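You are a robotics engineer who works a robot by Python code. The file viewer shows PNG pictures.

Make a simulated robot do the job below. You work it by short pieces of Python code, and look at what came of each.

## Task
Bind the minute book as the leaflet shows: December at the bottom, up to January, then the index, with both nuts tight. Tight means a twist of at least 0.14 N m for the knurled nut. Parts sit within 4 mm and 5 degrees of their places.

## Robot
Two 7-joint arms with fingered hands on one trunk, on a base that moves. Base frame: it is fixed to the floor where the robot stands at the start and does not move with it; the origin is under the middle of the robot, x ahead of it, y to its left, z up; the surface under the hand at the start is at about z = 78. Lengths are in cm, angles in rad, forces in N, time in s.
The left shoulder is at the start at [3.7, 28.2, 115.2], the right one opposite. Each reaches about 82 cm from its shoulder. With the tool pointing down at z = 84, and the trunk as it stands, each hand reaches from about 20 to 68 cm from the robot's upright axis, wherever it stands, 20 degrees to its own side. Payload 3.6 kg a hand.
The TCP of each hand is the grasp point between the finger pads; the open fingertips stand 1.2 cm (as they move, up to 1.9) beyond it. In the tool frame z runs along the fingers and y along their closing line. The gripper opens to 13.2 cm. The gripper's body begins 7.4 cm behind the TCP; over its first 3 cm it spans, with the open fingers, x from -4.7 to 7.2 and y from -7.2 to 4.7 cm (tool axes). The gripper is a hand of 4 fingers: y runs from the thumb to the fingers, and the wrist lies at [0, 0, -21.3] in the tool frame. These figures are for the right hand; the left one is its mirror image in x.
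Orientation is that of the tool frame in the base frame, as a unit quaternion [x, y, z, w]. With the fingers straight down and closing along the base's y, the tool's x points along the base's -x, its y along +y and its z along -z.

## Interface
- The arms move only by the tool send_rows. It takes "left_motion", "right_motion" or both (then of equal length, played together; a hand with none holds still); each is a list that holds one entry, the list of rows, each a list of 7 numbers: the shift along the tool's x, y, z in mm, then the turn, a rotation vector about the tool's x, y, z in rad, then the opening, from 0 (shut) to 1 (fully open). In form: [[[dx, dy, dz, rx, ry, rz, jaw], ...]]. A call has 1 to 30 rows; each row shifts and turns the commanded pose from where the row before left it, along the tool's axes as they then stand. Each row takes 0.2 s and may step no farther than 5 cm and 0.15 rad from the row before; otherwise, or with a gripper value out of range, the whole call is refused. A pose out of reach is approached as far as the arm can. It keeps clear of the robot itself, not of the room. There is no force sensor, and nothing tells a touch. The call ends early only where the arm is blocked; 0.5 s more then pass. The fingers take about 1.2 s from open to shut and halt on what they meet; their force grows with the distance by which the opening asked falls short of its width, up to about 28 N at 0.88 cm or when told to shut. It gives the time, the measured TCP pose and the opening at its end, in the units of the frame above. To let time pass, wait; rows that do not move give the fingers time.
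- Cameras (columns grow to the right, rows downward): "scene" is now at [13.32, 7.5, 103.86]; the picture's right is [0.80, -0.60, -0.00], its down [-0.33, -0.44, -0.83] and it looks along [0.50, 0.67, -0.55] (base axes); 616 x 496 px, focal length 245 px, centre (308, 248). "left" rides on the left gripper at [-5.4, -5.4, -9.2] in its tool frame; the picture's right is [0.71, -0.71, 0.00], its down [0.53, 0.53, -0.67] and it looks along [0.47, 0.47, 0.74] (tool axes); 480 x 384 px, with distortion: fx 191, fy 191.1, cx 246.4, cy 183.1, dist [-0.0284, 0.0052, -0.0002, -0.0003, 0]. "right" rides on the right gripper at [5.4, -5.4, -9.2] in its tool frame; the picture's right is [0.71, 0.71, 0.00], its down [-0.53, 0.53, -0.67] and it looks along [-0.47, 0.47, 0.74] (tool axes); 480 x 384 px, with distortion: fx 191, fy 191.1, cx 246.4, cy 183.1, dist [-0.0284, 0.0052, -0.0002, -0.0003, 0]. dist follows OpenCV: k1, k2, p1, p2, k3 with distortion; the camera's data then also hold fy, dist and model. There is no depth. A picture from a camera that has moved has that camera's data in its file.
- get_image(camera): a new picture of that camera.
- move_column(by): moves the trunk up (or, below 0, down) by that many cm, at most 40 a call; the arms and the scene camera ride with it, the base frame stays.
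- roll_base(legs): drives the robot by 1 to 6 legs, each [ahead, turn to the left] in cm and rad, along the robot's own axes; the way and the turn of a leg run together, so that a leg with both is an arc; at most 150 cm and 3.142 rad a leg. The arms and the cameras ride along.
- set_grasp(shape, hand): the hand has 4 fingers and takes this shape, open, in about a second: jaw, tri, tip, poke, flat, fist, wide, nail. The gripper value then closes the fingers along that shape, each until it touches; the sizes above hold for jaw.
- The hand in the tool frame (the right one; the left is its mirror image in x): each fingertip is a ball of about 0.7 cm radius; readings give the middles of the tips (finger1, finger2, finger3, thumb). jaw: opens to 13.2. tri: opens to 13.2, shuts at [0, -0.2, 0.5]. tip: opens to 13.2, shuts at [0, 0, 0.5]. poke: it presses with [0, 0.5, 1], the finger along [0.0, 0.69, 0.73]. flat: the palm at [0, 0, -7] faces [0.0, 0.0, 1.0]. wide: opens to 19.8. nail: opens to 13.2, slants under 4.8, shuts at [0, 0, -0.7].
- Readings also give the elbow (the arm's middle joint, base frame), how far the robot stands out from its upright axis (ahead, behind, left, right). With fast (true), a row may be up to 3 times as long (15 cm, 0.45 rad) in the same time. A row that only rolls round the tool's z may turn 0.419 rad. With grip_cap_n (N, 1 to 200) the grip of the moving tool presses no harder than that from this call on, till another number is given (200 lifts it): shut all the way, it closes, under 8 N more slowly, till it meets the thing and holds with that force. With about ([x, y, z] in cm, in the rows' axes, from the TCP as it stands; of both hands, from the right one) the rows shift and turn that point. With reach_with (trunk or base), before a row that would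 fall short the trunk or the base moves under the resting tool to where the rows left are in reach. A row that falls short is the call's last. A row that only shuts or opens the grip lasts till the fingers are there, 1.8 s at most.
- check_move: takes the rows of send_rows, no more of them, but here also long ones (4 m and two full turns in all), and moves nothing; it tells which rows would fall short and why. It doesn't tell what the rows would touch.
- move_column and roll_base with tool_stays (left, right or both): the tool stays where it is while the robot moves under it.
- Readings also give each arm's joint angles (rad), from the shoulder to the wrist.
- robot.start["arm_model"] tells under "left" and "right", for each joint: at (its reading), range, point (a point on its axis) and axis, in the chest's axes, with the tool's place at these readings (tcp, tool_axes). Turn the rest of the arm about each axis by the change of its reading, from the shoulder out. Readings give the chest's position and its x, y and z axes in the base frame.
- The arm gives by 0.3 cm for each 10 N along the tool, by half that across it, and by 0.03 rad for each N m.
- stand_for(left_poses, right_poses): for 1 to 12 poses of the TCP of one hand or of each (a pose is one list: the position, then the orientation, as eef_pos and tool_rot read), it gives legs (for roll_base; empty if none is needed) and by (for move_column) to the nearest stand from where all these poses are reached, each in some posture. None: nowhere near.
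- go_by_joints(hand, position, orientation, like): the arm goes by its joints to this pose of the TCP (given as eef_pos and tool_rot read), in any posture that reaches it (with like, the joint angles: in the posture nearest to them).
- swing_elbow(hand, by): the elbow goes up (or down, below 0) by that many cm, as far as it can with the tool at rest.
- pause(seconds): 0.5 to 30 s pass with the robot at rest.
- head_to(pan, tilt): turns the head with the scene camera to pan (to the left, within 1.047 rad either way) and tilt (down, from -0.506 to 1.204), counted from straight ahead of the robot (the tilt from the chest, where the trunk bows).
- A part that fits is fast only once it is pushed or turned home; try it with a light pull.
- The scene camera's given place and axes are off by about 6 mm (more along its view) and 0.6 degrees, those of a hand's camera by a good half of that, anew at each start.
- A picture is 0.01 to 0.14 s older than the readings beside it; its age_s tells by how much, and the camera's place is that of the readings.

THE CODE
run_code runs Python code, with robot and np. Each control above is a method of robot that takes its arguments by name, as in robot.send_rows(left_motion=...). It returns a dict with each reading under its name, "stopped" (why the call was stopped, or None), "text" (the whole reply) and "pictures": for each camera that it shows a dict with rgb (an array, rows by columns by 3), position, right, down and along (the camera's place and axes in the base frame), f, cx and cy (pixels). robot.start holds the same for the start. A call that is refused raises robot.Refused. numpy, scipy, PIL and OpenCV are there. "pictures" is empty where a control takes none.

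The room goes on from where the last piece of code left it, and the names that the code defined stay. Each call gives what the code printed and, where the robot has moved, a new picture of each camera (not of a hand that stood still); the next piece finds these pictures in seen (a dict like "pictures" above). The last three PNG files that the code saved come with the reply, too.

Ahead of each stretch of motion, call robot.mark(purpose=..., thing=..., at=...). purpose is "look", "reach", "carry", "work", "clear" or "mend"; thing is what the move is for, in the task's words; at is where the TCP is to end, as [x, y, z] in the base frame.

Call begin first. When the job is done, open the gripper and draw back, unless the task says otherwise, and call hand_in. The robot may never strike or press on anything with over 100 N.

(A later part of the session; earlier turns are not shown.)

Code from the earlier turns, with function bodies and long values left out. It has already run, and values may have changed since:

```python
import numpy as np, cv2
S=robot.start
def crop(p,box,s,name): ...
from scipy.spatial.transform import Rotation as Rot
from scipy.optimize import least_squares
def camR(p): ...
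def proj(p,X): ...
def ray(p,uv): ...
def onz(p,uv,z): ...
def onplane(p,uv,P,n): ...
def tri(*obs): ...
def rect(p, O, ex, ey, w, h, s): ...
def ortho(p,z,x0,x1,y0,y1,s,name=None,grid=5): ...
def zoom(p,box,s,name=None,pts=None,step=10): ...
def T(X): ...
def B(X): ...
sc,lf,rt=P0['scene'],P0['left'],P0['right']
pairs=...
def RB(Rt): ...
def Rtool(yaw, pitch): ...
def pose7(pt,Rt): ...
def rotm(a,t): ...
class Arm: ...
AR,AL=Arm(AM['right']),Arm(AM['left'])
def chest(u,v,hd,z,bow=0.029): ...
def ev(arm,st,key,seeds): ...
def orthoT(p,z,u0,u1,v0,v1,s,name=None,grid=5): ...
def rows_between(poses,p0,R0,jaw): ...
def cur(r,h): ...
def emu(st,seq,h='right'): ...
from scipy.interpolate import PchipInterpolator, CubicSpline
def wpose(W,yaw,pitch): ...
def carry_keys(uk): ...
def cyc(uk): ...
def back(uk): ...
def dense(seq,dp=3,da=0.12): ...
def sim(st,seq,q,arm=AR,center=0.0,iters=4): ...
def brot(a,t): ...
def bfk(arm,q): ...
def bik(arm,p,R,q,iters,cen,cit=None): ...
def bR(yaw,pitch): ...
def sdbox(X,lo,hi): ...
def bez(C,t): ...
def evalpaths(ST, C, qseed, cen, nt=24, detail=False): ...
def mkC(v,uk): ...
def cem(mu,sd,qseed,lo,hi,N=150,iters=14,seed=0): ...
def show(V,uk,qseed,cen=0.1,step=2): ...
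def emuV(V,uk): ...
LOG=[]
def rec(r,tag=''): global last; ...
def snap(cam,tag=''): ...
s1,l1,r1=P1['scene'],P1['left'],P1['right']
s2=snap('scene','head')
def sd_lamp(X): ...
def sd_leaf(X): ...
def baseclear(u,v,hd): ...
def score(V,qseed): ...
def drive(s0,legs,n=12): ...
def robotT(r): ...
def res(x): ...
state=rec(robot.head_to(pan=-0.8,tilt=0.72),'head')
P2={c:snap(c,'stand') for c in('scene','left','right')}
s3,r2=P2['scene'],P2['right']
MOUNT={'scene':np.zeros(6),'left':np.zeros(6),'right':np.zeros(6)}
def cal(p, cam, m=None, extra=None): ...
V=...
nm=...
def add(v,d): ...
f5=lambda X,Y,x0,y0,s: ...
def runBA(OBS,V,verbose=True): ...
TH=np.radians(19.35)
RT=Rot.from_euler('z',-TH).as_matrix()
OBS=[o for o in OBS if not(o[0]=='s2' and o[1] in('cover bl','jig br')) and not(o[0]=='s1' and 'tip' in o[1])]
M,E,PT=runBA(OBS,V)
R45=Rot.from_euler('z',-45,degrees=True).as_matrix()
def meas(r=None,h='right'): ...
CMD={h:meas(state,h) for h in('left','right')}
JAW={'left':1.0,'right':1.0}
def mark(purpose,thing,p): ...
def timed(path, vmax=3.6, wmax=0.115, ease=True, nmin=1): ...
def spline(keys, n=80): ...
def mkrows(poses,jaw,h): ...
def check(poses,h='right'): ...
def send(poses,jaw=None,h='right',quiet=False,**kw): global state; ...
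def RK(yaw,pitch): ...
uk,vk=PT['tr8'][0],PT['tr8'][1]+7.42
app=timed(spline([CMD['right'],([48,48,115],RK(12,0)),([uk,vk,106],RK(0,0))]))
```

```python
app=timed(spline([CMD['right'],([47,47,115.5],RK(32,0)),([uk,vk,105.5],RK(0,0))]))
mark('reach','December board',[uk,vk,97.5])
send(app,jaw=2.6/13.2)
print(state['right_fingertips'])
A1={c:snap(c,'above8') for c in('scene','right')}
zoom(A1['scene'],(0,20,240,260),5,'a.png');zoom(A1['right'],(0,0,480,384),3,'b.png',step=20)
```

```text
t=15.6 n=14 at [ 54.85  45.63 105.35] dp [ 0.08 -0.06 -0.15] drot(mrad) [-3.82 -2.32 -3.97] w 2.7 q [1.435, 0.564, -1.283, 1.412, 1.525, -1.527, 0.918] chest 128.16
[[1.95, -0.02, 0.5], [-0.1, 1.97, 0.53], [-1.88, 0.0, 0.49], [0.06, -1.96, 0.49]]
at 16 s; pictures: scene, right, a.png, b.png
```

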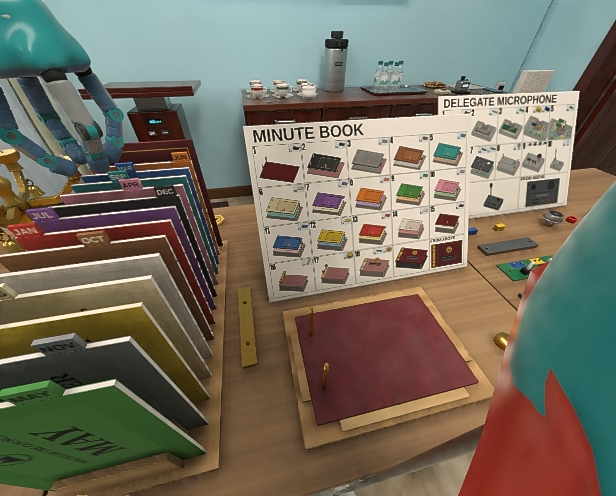

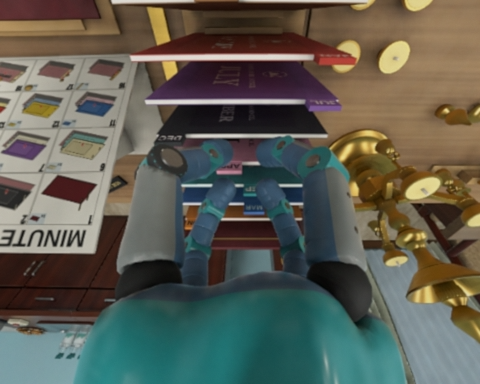

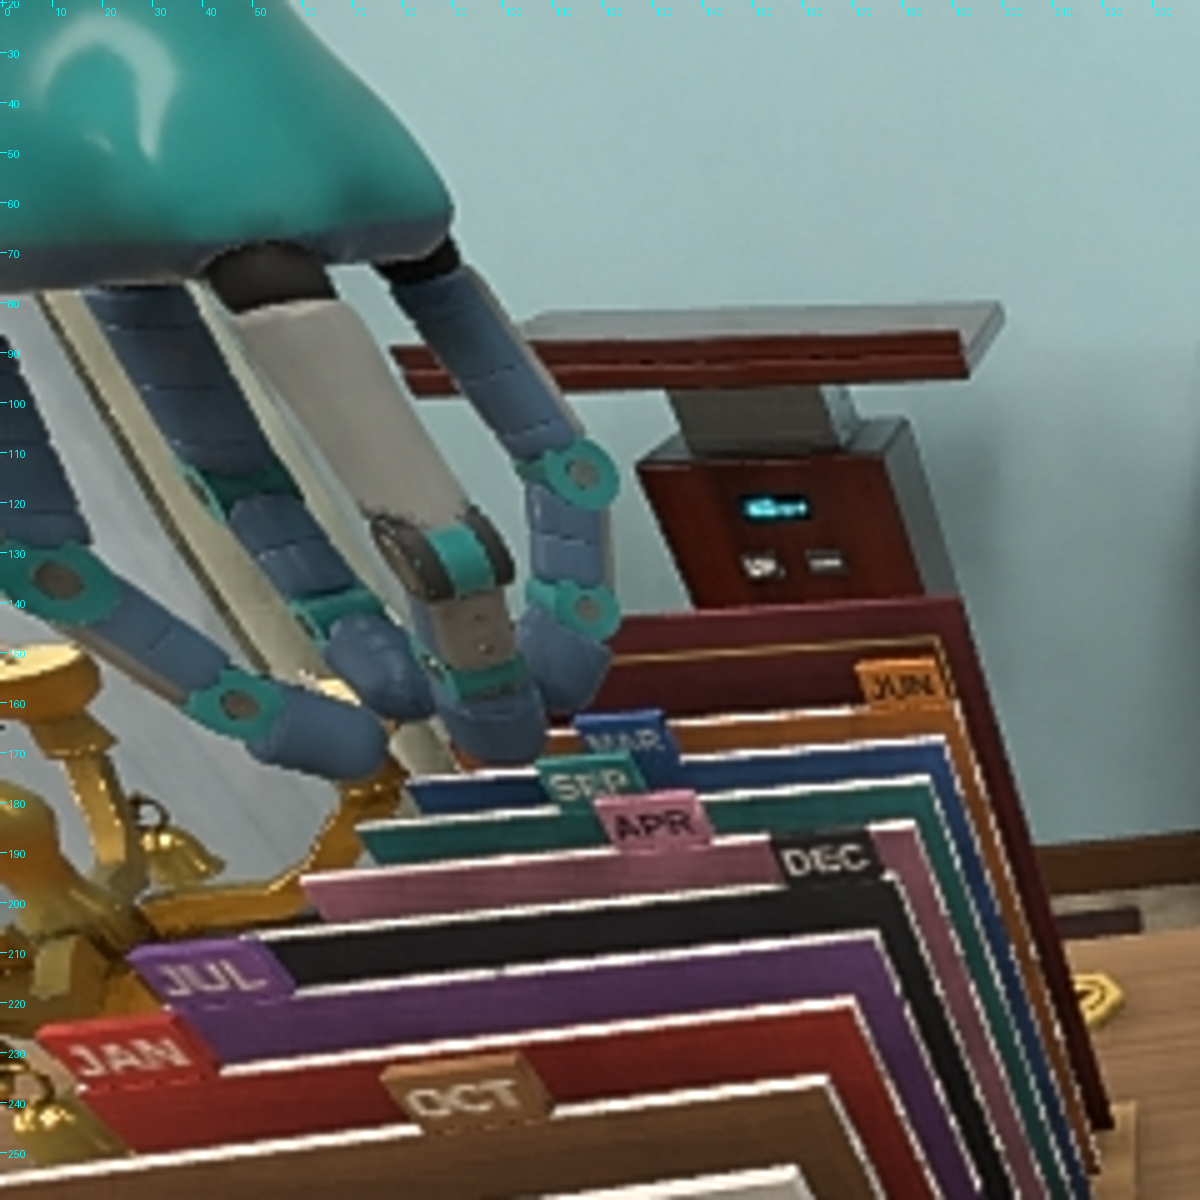

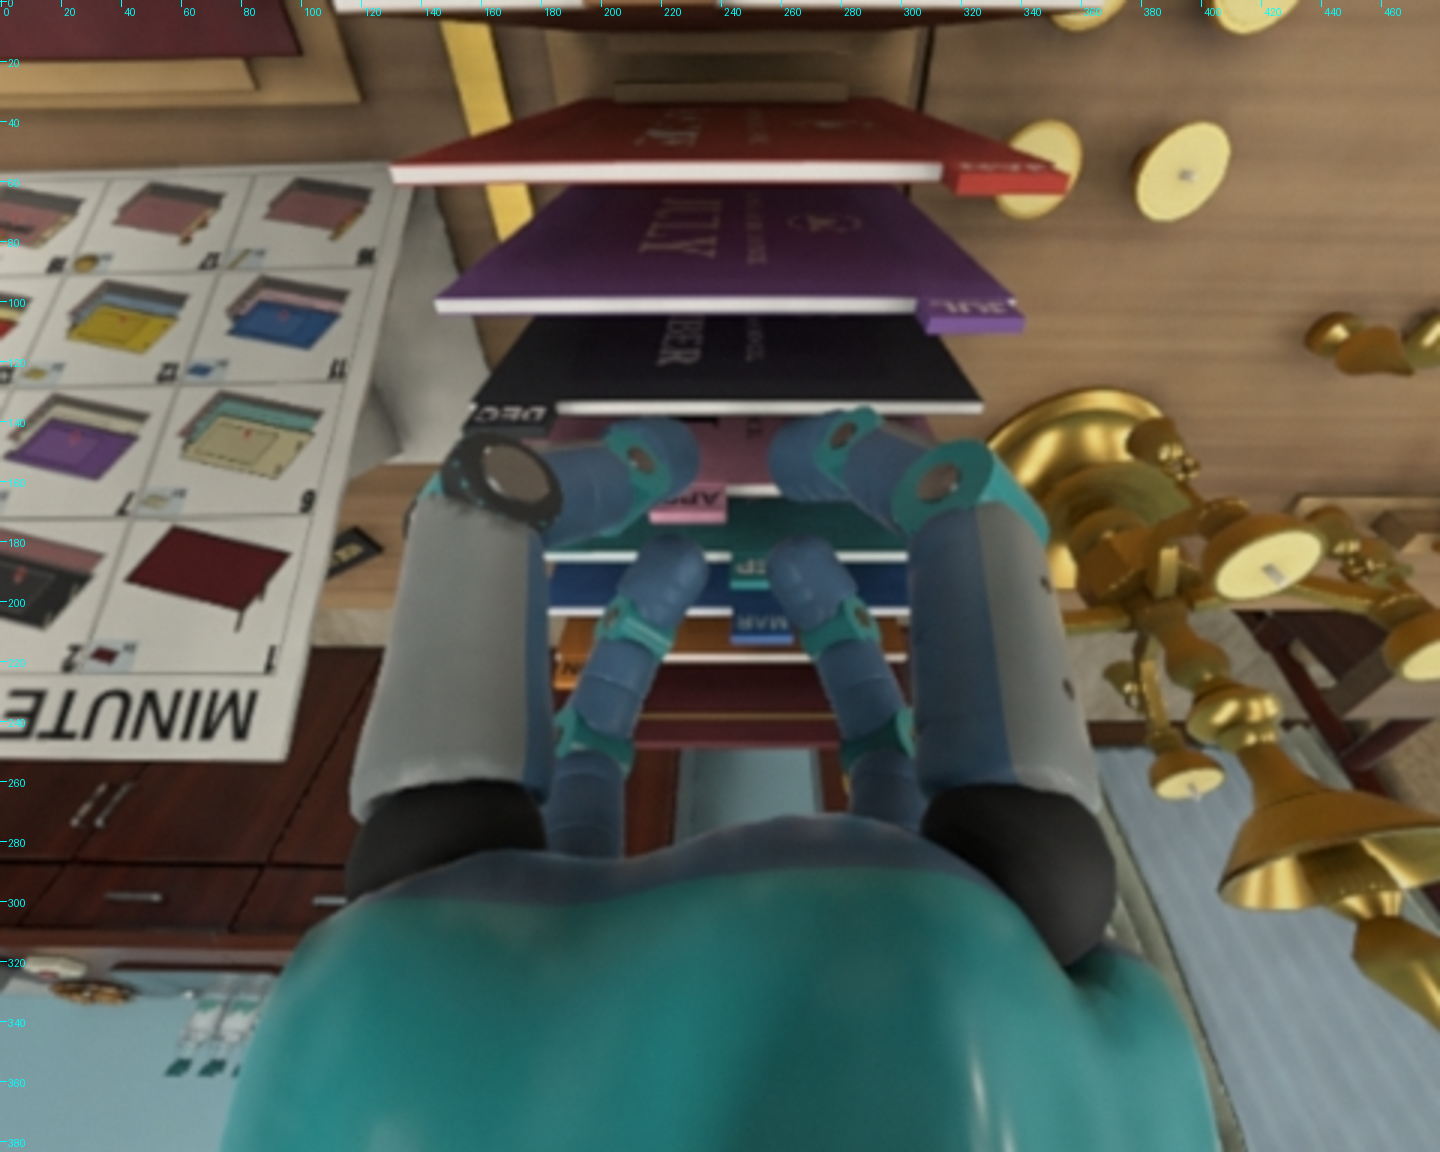

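```python
p,R=meas();cs,cr=cal(A1['scene'],'scene'),cal(A1['right'],'right')
tips=np.array(state['right_fingertips'])@R.T+p;print(tips)
zoom(A1['scene'],(0,60,140,200),9,'a.png',pts=proj(cs,tips));zoom(A1['right'],(130,110,360,300),6,'b.png',pts=proj(cr,tips))
print('cam in tool',R.T@(cs['position']-p))
for nm_,uv in {'f1 pip':(11.3,135),'f1 dip':(47,160),'f3 pip':(115.7,114),'f3 dip':(117,141),'f3 base':(83,72)}.items():
    print(nm_,R.T@(onplane(cs,uv,p-.75*R[:,1],R[:,1])-p))
for nm_,uv in {'f1 pip':(312,159),'f1 dip':(280.5,144.5)}.items():
    print(nm_,R.T@(onplane(cr,uv,p-.75*R[:,1],R[:,1])-p))
print('plate',onz(cr,[(127,182),(118,175),(109,192)],78.9))
```

```text
[[ 53.46  47.   104.84]
 [ 56.32  46.95 104.82]
 [ 56.17  44.3  104.87]
 [ 53.42  44.29 104.86]]
cam in tool [  9.77 -34.64 -10.59]
f1 pip [ 4.72 -0.75 -3.7 ]
f1 dip [ 3.64 -0.75 -1.13]
f3 pip [-4.06 -0.75 -3.69]
f3 dip [-2.94 -0.75 -1.13]
f3 base [-2.93 -0.75 -7.55]
f1 pip [ 4.69 -0.75 -3.66]
f1 dip [ 3.54 -0.75 -1.18]
plate [[79.07 15.01 78.9 ]
 [76.72 13.71 78.9 ]
 [82.7   8.47 78.9 ]]
at 16 s; pictures: a.png, b.png
```

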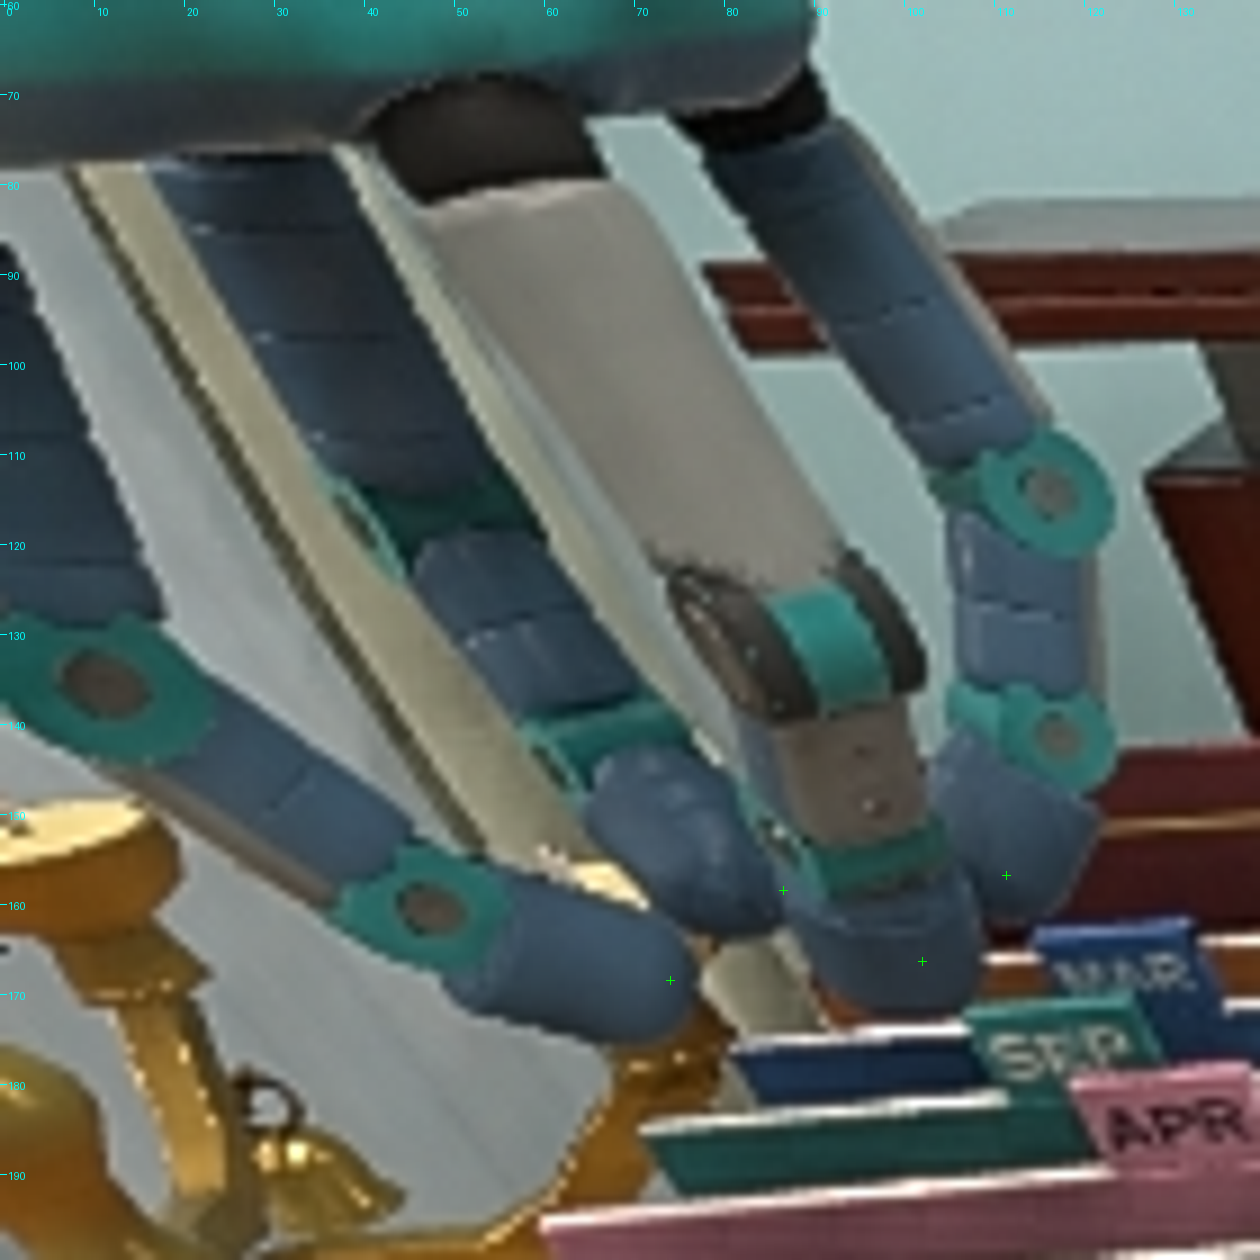

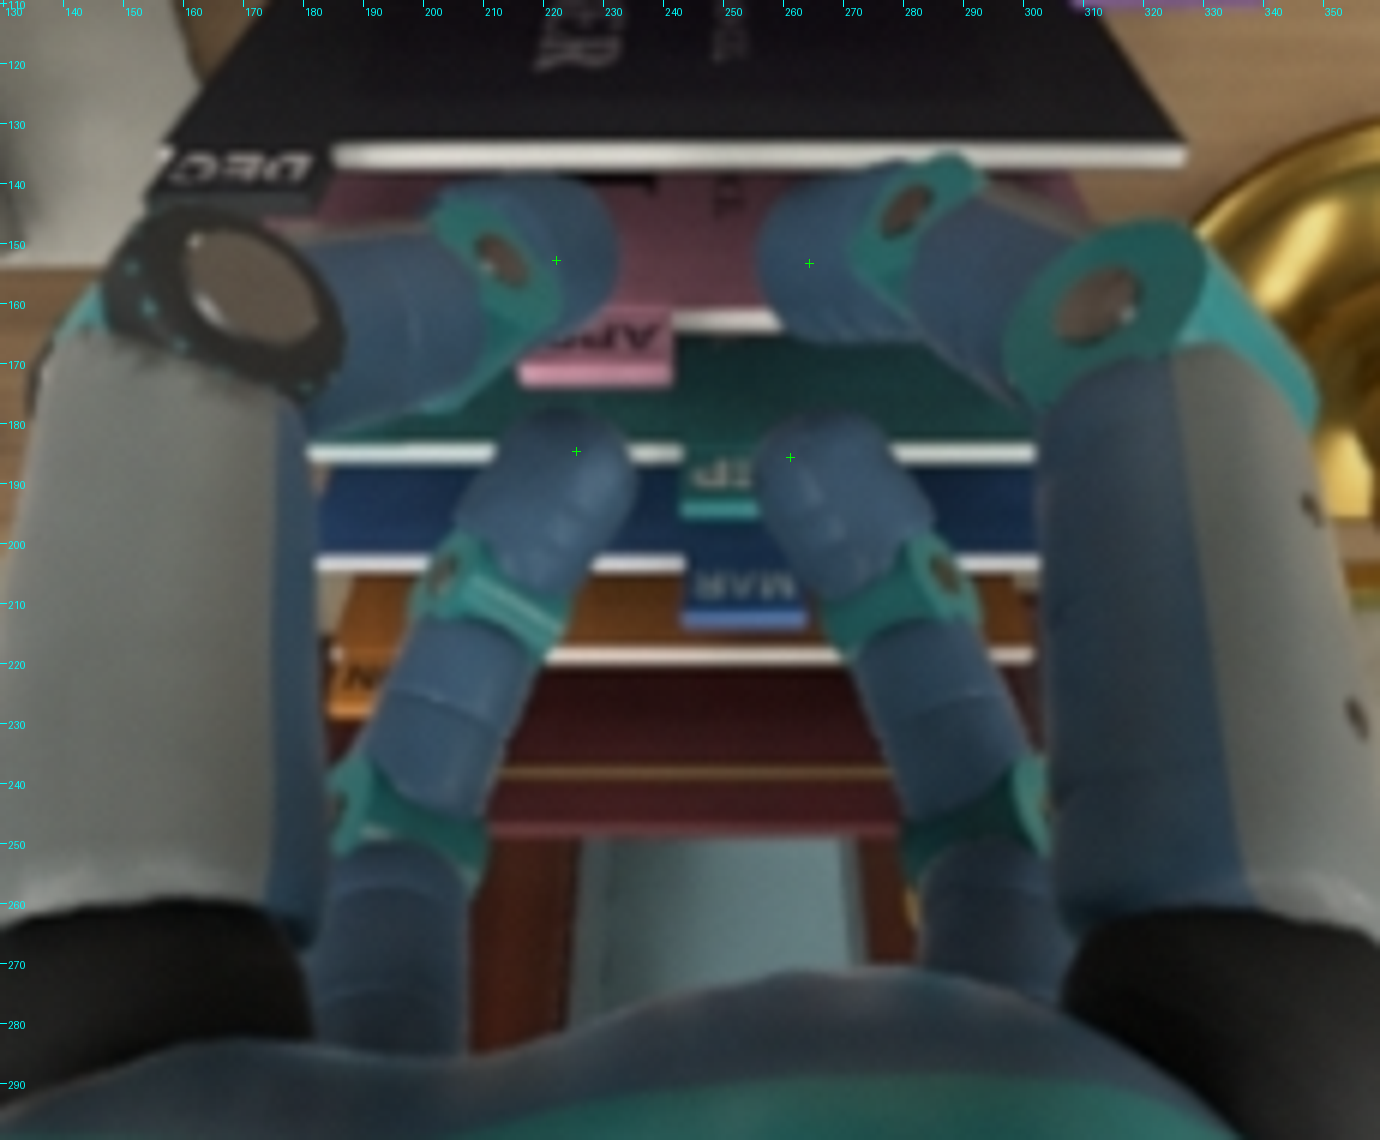

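```python
from scipy.ndimage import map_coordinates
def prof(img,c,n,w,dt=.25,t=None,L=0):
    s=np.arange(-w,w+1e-6,dt);o=0;ks=np.arange(-L,L+1e-6,1.) if L else [0]
    for k in ks:
        q=c[None]+s[:,None]*n[None]+(k*t if L else 0)
        o=o+(map_coordinates(img,[q[:,1],q[:,0]],order=1,mode='nearest') if img.ndim==2 else np.stack([map_coordinates(img[...,j],[q[:,1],q[:,0]],order=1,mode='nearest') for j in range(3)],1))
    return s,o/len(ks)
def whiteline(cam,A,Bq,n=12,w=6):
    img=cam['rgb'].min(2).astype(float);H,W=img.shape;out=[]
    for f in np.linspace(0,1,n):
        X=A+(Bq-A)*f;c=proj(cam,X);t=proj(cam,X+(Bq-A)*.01)-c
        if not(6<c[0]<W-6 and 6<c[1]<H-6):continue
        t/=np.linalg.norm(t);nn=np.array([-t[1],t[0]]);s,g=prof(img,c,nn,w,t=t,L=2)
        i=np.argmax(g*(np.abs(s)<3))
        if g[i]<150 or g[:i+1].min()>g[i]-50 or g[i:].min()>g[i]-50:continue
        hl=(g[i]+g[:i+1].min())/2;hr=(g[i]+g[i:].min())/2;a=i;b=i
        while g[a]>hl:a-=1
        while g[b]>hr:b+=1
        sl=np.interp(hl,[g[a],g[a+1]],[s[a],s[a+1]]);sr=np.interp(hr,[g[b],g[b-1]],[s[b],s[b-1]])
        out.append((f,c+nn*(sl+sr)/2,nn,sr-sl))
    return out
V['s4']=(A1['scene'],'scene');V['r4']=(A1['right'],'right')
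add('r4',{'tr6':f5(390,174,0,0,3),'tr7':f5(434,305,0,0,3),'tl12':f5(1033,654,130,110,6),'cover bl':f5(302,55,0,0,3),'jig bl':f5(361,102,0,0,3)})
add('s4',{k:f5(*a,0,20,5) for k,a in {'tr5':(826,1079),'tr6':(853,1000),'tr7':(877,933),'tr9':(913,823),'tr10':(929,778),'tr11':(943,738),'tr13':(961,597),'tr4':(797,1170)}.items()})
UK=np.array([PT[f'tr{k}'][0] for k in range(14)])
LOBS=[]
for v in('r2','r4','s3','s4','l1','lf','s1'):
    c=cal(*V[v]);n0=len(LOBS)
    for k in range(13):
        for f,uv,nn,wd in whiteline(c,np.array([UK[k],39,100.04]),np.array([UK[k],52.4,100.04])):
            LOBS.append((v,k,39+13.4*f,uv,nn))
    print(v,len(LOBS)-n0)
def runBA2(OBS,LOBS,V):
    names=sorted({k for _,k,_ in OBS if sum(k==k2 for _,k2,_ in OBS)>1});ob=[o for o in OBS if o[1] in names];vs=list(V)
    X0=np.array([tri(*[(cal(*V[v]),a) for v,k2,a in ob if k2==k])[0] for k in names])
    cams=['scene','left','right'];nv=18+6*len(vs)
    def un(x): return dict(zip(cams,x[:18].reshape(3,6))),dict(zip(vs,x[18:nv].reshape(-1,6))),x[nv:nv+27],x[nv+27:].reshape(-1,3)
    idx={v:([names.index(k) for v2,k,a in ob if v2==v],np.array([a for v2,k,a in ob if v2==v])) for v in vs}
    lid={v:[np.array([o[i] for o in LOBS if o[0]==v]) for i in(1,2,3,4)] for v in vs}
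    def lres(v,c,L):
        k,vv,uv,nn=lid[v];X=np.c_[L[k]+L[13+k]*(vv-45.7),vv,np.full(len(k),L[26])]
        return ((proj(c,X)-uv)*nn).sum(1)
    def res(x):
        M,E,L,X=un(x);r=[]
        for v in vs:
            c=cal(*V[v],m=M[V[v][1]],extra=E[v])
            if len(idx[v][0]):r.append(((proj(c,X[idx[v][0]])-idx[v][1])/.4).ravel())
            if len(lid[v][0]):r.append(lres(v,c,L)/.35)
        r+=[M['scene']/[.008,.008,.008,.4,.4,.7],M['left']/[.005,.005,.005,.25,.25,.4],M['right']/[.005,.005,.005,.25,.25,.4],L[13:26]/.01]
        r+=[E[v]/[.0012,.0012,.0012,.04,.04,.04] for v in vs]
        for k in range(13):
            for nm_ in(f'tr{k}',f'tl{k}'):
                if nm_ in names:P=X[names.index(nm_)];r.append([(P[0]-L[k]-L[13+k]*(P[1]-45.7))/.03,(P[2]-L[26])/.03])
        return np.concatenate(r)
    o=least_squares(res,np.r_[np.concatenate([MOUNT[c] for c in cams]),np.zeros(6*len(vs)),UK[:13],np.zeros(13),100.04,X0.ravel()],loss='soft_l1',f_scale=1.2,x_scale='jac')
    M,E,L,X=un(o.x);C=np.linalg.inv(o.jac.T@o.jac);sd=np.sqrt(np.diag(C))
    for i,c in enumerate(cams):print(c,M[c][:3]*1000,M[c][3:],'sd',sd[6*i:6*i+3]*1000,sd[6*i+3:6*i+6])
    for v in vs:
        c=cal(*V[v],m=M[V[v][1]],extra=E[v]);e=proj(c,X[idx[v][0]])-idx[v][1] if len(idx[v][0]) else np.zeros(1)
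        print(v,'rms',np.sqrt((e**2).mean()).round(2),'line',np.median(np.abs(lres(v,c,L))).round(2) if len(lid[v][0]) else '',E[v][:3]*1000,E[v][3:],[(names[i],ee.round(1)) for i,ee in zip(idx[v][0],e) if np.abs(ee).max()>1.2])
    return M,E,L,dict(zip(names,X))
M,E,L,PT=runBA2(OBS,LOBS,V);MOUNT.update(M);print(L[:13],np.diff(L[:13]),L[13:26]*1000,L[26]);UK[:13]=L[:13];UK[13]=PT['tr13'][0]
for k in PT:
    if not k.startswith('tr') or k in('tr0','tr6','tr13'):print(k,PT[k])
```

```text
r2 109
r4 47
s3 107
s4 101
l1 83
lf 66
s1 115
scene [ 0.59  3.06 -6.05] [ 0.27 -0.15  0.58] sd [1.13 1.52 1.12] [0.07 0.13 0.11]
left [-9.91  1.59 -1.55] [ 0.54 -0.21  0.48] sd [1.95 1.8  1.83] [0.08 0.12 0.14]
right [-0.29  1.92 -1.41] [ 0.17 -0.01 -0.51] sd [1.83 1.59 1.64] [0.07 0.12 0.13]
sc rms 0.27 line  [ 0.83 -0.48 -0.45] [ 0.   -0.   -0.02] []
s1 rms 0.32 line 0.04 [-0.56 -0.26  0.39] [-0.01 -0.02  0.01] []
s2 rms 0.38 line  [ 0.12  0.27 -0.8 ] [0.   0.01 0.  ] []
s3 rms 0.22 line 0.05 [0.12 0.43 0.34] [0.   0.01 0.01] []
lf rms 0.39 line 0.11 [-1.26  0.48  1.18] [ 0.05  0.02 -0.02] [('tl0', array([0.9, 1.5]))]
l1 rms 0.38 line 0.06 [ 0.73 -0.38 -1.38] [-0.03 -0.03  0.03] [('tl0', array([0.4, 1.2]))]
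rt rms 0.39 line  [-0.3   0.25  0.03] [-0.    0.01 -0.02] []
r1 rms 0.0 line  [-0. -0.  0.] [ 0. -0. -0.] []
r2 rms 0.14 line 0.04 [ 0.11 -0.26 -0.7 ] [-0.01 -0.01 -0.  ] []
s4 rms 0.14 line 0.04 [-0.43  0.11  0.31] [ 0.01  0.   -0.  ] []
r4 rms 0.17 line 0.05 [0.17 0.12 0.56] [ 0.02 -0.    0.02] []
[31.42 34.32 37.21 40.1  43.01 45.91 48.81 51.72 54.6  57.52 60.42 63.32 66.22] [2.9  2.89 2.89 2.91 2.9  2.9  2.9  2.88 2.92 2.89 2.91 2.9 ] [-2.12 -1.3  -0.21 -1.21  0.21  1.22  1.44  2.3   1.39 -1.26  4.55  2.42  0.28] 100.11097054375307
cover bl [46.8  25.   79.55]
cover br [46.74  1.63 79.46]
cover fl [31.14 25.04 79.51]
cover fr [31.15  1.62 79.42]
green br [31.45 38.32 79.13]
jig bl [48.66 26.88 79.11]
jig br [48.68 -0.25 79.  ]
jig fl [29.29 26.95 78.9 ]
jig fr [29.19 -0.23 78.98]
leaflet bl [51.23 28.91 79.04]
post1 foot [34.96 23.22 79.71]
post1 tip [35.06 23.16 87.06]
post2 foot [42.96 23.18 79.68]
post2 tip [42.94 23.17 87.05]
rack fr [29.87 36.83 78.82]
strip fr [40.55 31.89 78.87]
strip hole1 [44.02 33.02 79.17]
strip hole2 [51.97 33.28 79.26]
tl0 [ 31.41  52.98 100.07]
tl1 [ 34.3  53.  100.1]
tl12 [ 66.21  52.98 100.1 ]
tl13 [ 69.22  53.49 102.41]
tl4 [ 43.01  53.03 100.11]
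tl5 [ 45.92  53.03 100.11]
tr0 [ 31.47  38.16 100.1 ]
tr13 [ 69.03  37.65 102.51]
tr6 [ 48.8   38.17 100.13]
at 16 s; pictures: none, as the robot has not moved
```

```python
UK=31.41+2.9*np.arange(14);VC=45.58;ZT=100.11
cr=cal(*V['r4']);cs=cal(*V['s4']);c2=cal(*V['r2'])
for k,a in {9:[(216,171.5),(241.5,171.5)],7:[(308.5,108),(341,107.7)],6:[(319,60.7),(355.5,61)],11:[(243,212.3),(263.5,212.3)],10:[(243,194)]}.items():
    print(k,onplane(cr,a,[UK[k],0,0],[1,0,0])[:,1:].ravel())
for k,a in {5:[(383,1069),(515,1055)],8:[(769,840),(866,829)],12:[(857,663),(934,659)],10:[(536,760),(629,753)]}.items():
    print(k,onplane(cs,[f5(*b,0,20,5) for b in a],[UK[k],0,0],[1,0,0])[:,1:].ravel())
for k,a in {0:[(1318,48),(1332,166)],2:[(1158,422),(1178,505)],3:[(1061,447),(1084,524)]}.items():
    print(k,onz(c2,[f5(*b,0,0,5) for b in a],101.6)[:,:2].ravel())
print('thick',[np.round(np.mean([o[3] for o in whiteline(cr,np.array([UK[k],40,ZT]),np.array([UK[k],49,ZT]))])/np.linalg.norm(proj(cr,[UK[k]+.5,45,ZT])-proj(cr,[UK[k]-.5,45,ZT])),3) for k in(6,7,8)])
zoom(cr,(170,0,320,70),9,'a.png')
zoom(sc,(120,200,230,280),12,'b.png')
```

```text
9 [ 43.18 101.45  45.51 101.45]
7 [ 50.39 101.5   52.76 101.4 ]
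6 [ 50.45 101.46  52.74 101.41]
11 [ 45.57 101.46  47.85 101.46]
10 [ 45.61 101.46]
5 [ 45.47 101.58  43.25 101.56]
8 [ 40.76 101.38  38.49 101.44]
12 [ 40.72 101.6   38.43 101.56]
10 [ 47.86 101.57  45.57 101.56]
0 [31.41 40.87 31.4  43.13]
2 [37.14 47.97 37.14 50.35]
3 [40.09 48.03 40.11 50.31]
thick [np.float64(0.354), np.float64(0.382), np.float64(0.38)]
at 16 s; pictures: a.png, b.png
```

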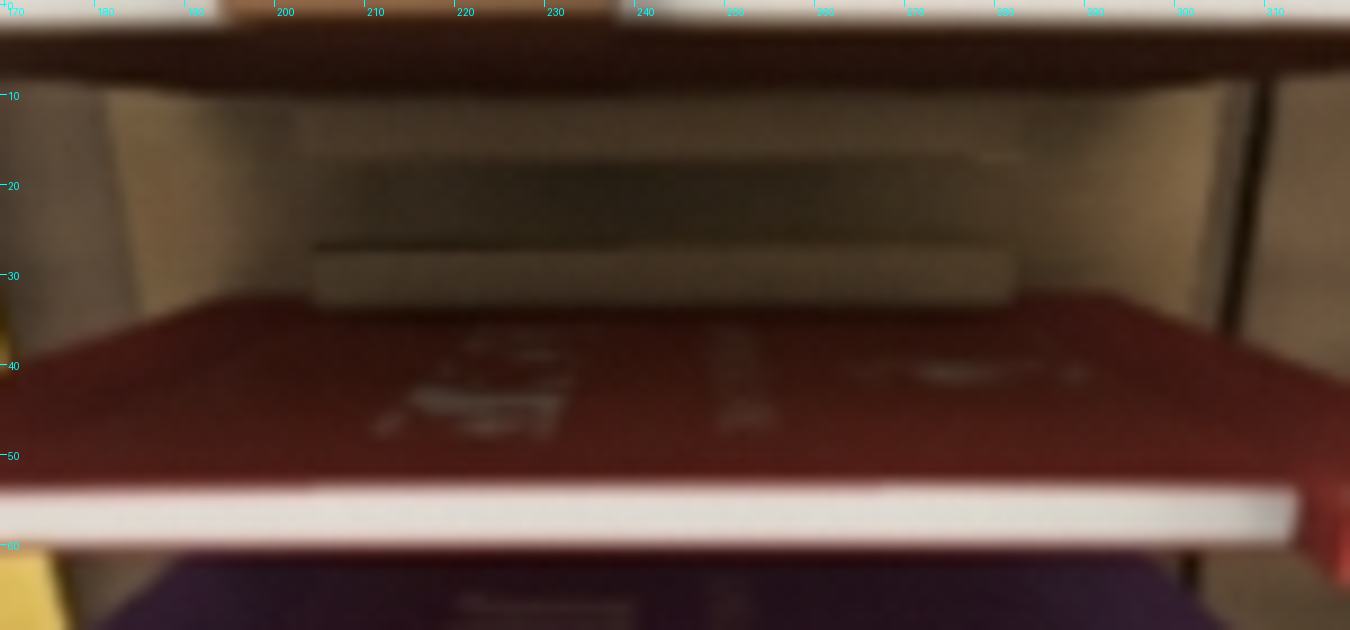

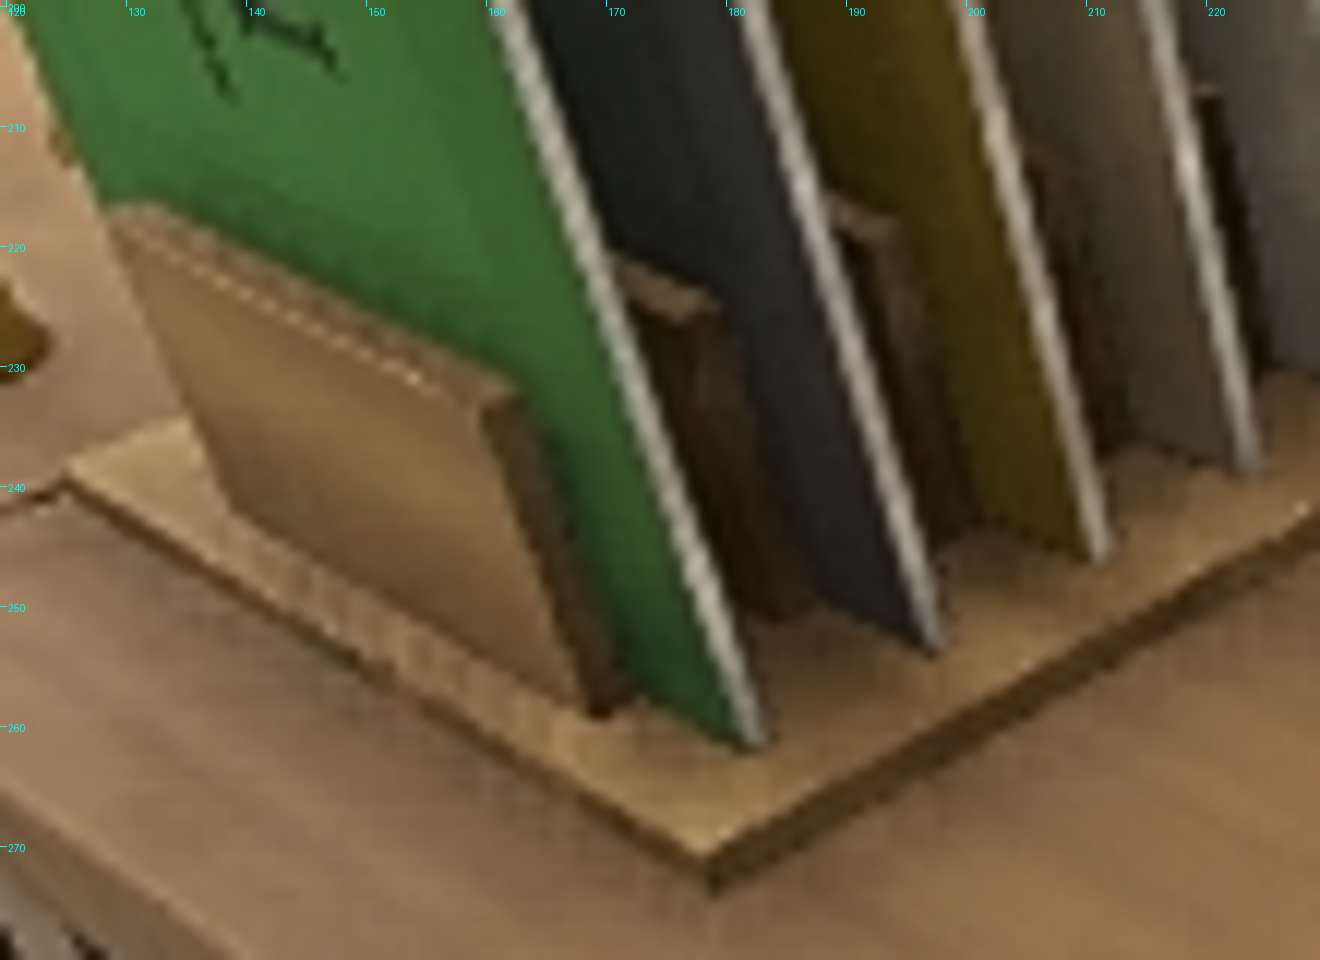

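```python
TABV={0:42.0,1:42.0,2:49.15,3:49.15,5:44.37,6:51.57,7:51.57,8:39.6,9:44.37,10:46.73,11:46.73,12:39.6}
def fingerpts(r):
    a=np.array([[r,.5],[3.4+.8*(r-1.93),-1.13],[4.4+.5*(r-1.93),-3.7]]);pts=np.vstack([np.linspace(a[0],a[1],10),np.linspace(a[1],a[2],10)])
    return np.vstack([np.c_[pts[:,0]*c,pts[:,0]*s,pts[:,1]] for c,s in((1,0),(0,1),(-1,0),(0,-1))])
def nclear(k,p,R,r,present):
    X=fingerpts(r)@R.T+p;o={}
    for j in(k-1,k+1):
        if j not in present:continue
        d=sdbox(X,[UK[j]-.2,38.17,0],[UK[j]+.2,53,ZT]) if j<13 else sdbox(X,[UK[j]-.25,37.7,0],[UK[j]+.25,53.5,102.5])
        if j in TABV:d=np.minimum(d,sdbox(X,[UK[j]-.2,TABV[j]-1.15,0],[UK[j]+.2,TABV[j]+1.15,101.5]))
        o[j]=round(float(d.min()-.72),2)
    return o
present=set(range(14))
for z in(99.9,99.7,99.5):print(z,nclear(8,np.array([UK[8],44.37,z]),RK(0,0),1.65,present))
def line(p,R,**kw): return timed(dense([CMD['right'],(np.array(p,float),R)],.3,.01),**kw)
pm,Rm=meas();dp=pm-CMD['right'][0];dR=Rm@CMD['right'][1].T
send(line(np.array([UK[8],44.37,101.7])-dp,dR.T@RK(0,0),vmax=1.5),jaw=2.0/13.2)
print(state['right_fingertips'])
c=cal(snap('right','pre8'),'right');p,R=meas();tips=np.array(state['right_fingertips'])@R.T+p;print(tips)
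o=whiteline(c,np.array([UK[8],48,ZT]),np.array([UK[8],52.5,ZT]));print([onz(c,a[1],ZT)[0].round(2) for a in o])
zoom(c,(130,100,360,230),6,'a.png',pts=proj(c,np.vstack([tips,[[UK[8],v,ZT] for v in(43,44.37,46,50)]])))
```

```text
99.9 {7: 0.17, 9: 0.17}
99.7 {7: 0.06, 9: 0.06}
99.5 {7: -0.05, 9: -0.05}
t=17.6 n=4 at [ 54.48  44.52 102.16] dp [-0.05  0.09  0.31] drot(mrad) [ 4.46 -0.44  4.19] w 2.03 q [1.367, 0.585, -1.302, 1.464, 1.475, -1.473, 0.925] chest 128.16
[[1.68, -0.01, 0.48], [0.0, 1.7, 0.47], [-1.75, 0.0, 0.49], [-0.01, -1.71, 0.57]]
[[ 53.27  45.7  101.69]
 [ 55.67  45.74 101.7 ]
 [ 55.73  43.3  101.66]
 [ 53.29  43.3  101.58]]
[np.float64(54.74), np.float64(54.74), np.float64(54.73)]
at 18 s; pictures: scene, right, a.png
```

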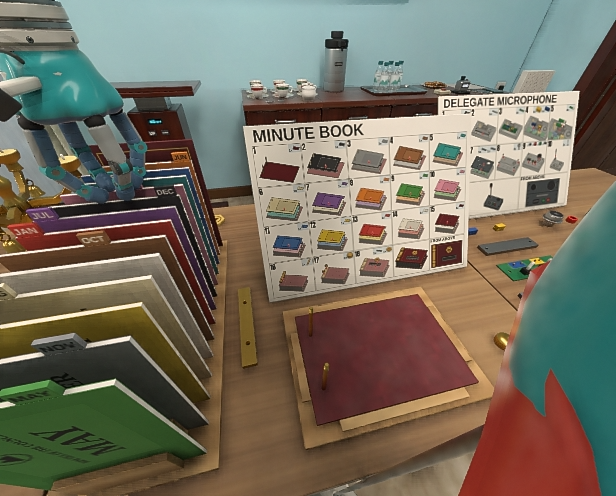

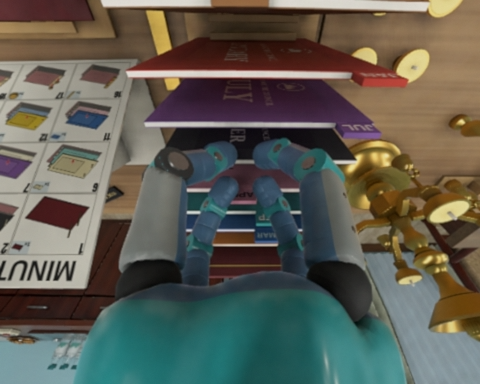

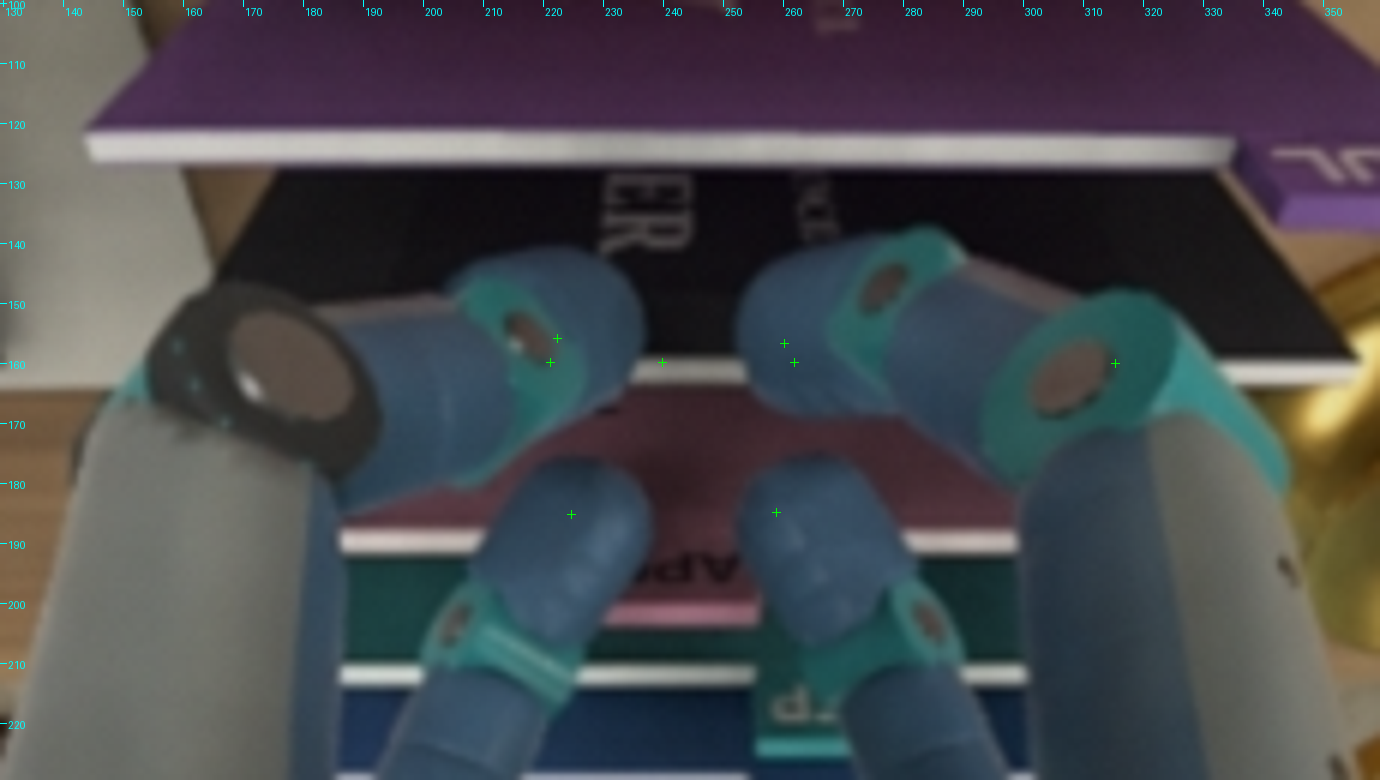

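```python
st_=None
for tag,r in LOG:
    if 'right_eef_pos' in r:st_=r
    if 'right' in r.get('pictures',{}):
        c=cal(r['pictures']['right'],'right',m=np.zeros(6));p,R=meas(st_)
        Rc=R.T@camR(c)
        if tag=='start':Rc0=Rc
        print(tag,R.T@(c['position']-p),1000*Rot.from_matrix(Rc0.T@Rc).as_rotvec(),r['pictures']['right'].get('age_s'))
print(state['text'])
print(S['right_tool_rot'],state['right_tool_rot'])
for tag,r in LOG:
    if 'right_eef_pos' in r:
        C=np.array(r['chest axes']).T;x,Rx,_,_=AR.fk(np.array(r['right_joint angles']));pf=RT@(C@x+r['chest position']);Rf=RT@C@Rx;p,R=meas(r)
        print(tag,pf-p,1000*Rot.from_matrix(Rf@R.T).as_rotvec())
```

```text
start [ 5.37 -5.36 -9.26] [0. 0. 0.] 0.024
col [ 5.46 -5.39 -9.24] [-0.86  0.03 -0.52] 0.049
stand [ 5.37 -5.23 -9.3 ] [-0.56  2.62  1.29] 0.037
above8 [ 5.64 -5.44 -9.4 ] [1.64 2.71 0.93] 0.038
pre8 [ 5.5  -5.32 -9.23] [1.77 0.97 1.28] 0.022
t: 17.6
left_eef_pos: [-14.54, 76.78, 121.35]
left_tool_rot: [-0.442, 0.897, 0.0, -0.001]
left_width: 13.2
left_shape: jaw
left_fingertips: [[-7.27, -0.01, 0.54], [-0.06, 7.27, 0.51], [7.34, 0.0, 0.5], [0.02, -7.35, 0.54]]
left_joint angles: [0.644, 1.646, -0.176, 2.164, -1.218, 1.857, -0.763]
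left_elbow: [-41.19, 70.98, 133.52]
right_eef_pos: [36.65, 60.06, 102.16]
right_tool_rot: [0.218, 0.976, 0.003, -0.003]
right_width: 2.03
right_shape: jaw
right_fingertips: [[1.68, -0.01, 0.48], [0.0, 1.7, 0.47], [-1.75, 0.0, 0.49], [-0.01, -1.71, 0.57]]
right_joint angles: [1.367, 0.585, -1.302, 1.464, 1.475, -1.473, 0.925]
right_elbow: [47.41, 33.36, 126.27]
right joints allow a turn about the tool's z of: [2.094, -3.84]
trunk travel left (down, up): [-56.0, 11.6]
robot x, y, heading: [-1.06, 27.49, 0.917]
stands out: [54.3, 26.0, 65.1, 41.6]
chest position: [-1.28, 27.55, 128.16]
chest axes: [[0.6094, 0.7928, -0.0042], [-0.7928, 0.6094, -0.0001], [0.0025, 0.0033, 1.0]]
head pan, tilt: [-0.799, 0.723]
[-0.001, 1.0, 0.0, 0.0] [0.218, 0.976, 0.003, -0.003]
start [-0.13  0.01  0.18] [-0.21  0.64 -1.44]
col [-0.02 -0.11  0.2 ] [-0.02  0.   -3.13]
head [0.13 0.02 0.33] [-0.67 -2.19 -2.59]
roll [-0.05 -0.08  0.18] [ 1.28 -0.56  1.35]
head [-0.05 -0.08  0.17] [ 1.53 -0.85  0.67]
rows [-0.17  0.09  0.16] [ 1.98  0.73 -0.29]
rows [-0.08 -0.02 -0.  ] [-0.17  0.69 -2.43]
at 18 s; pictures: none, as the robot has not moved
```

```python
r5=last['pictures']['right'] if 'right' in last.get('pictures',{}) else None
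r5=[r for t,r in LOG if t=='pre8'][0]['pictures']['right'];V['r5']=(r5,'right')
zoom(r5,(150,130,340,290),8,'a.png');zoom(V['r4'][0],(150,130,340,290),8,'b.png');zoom(rt,(90,60,400,290),5,'c.png')
```

```text
at 18 s; pictures: a.png, b.png, c.png
```

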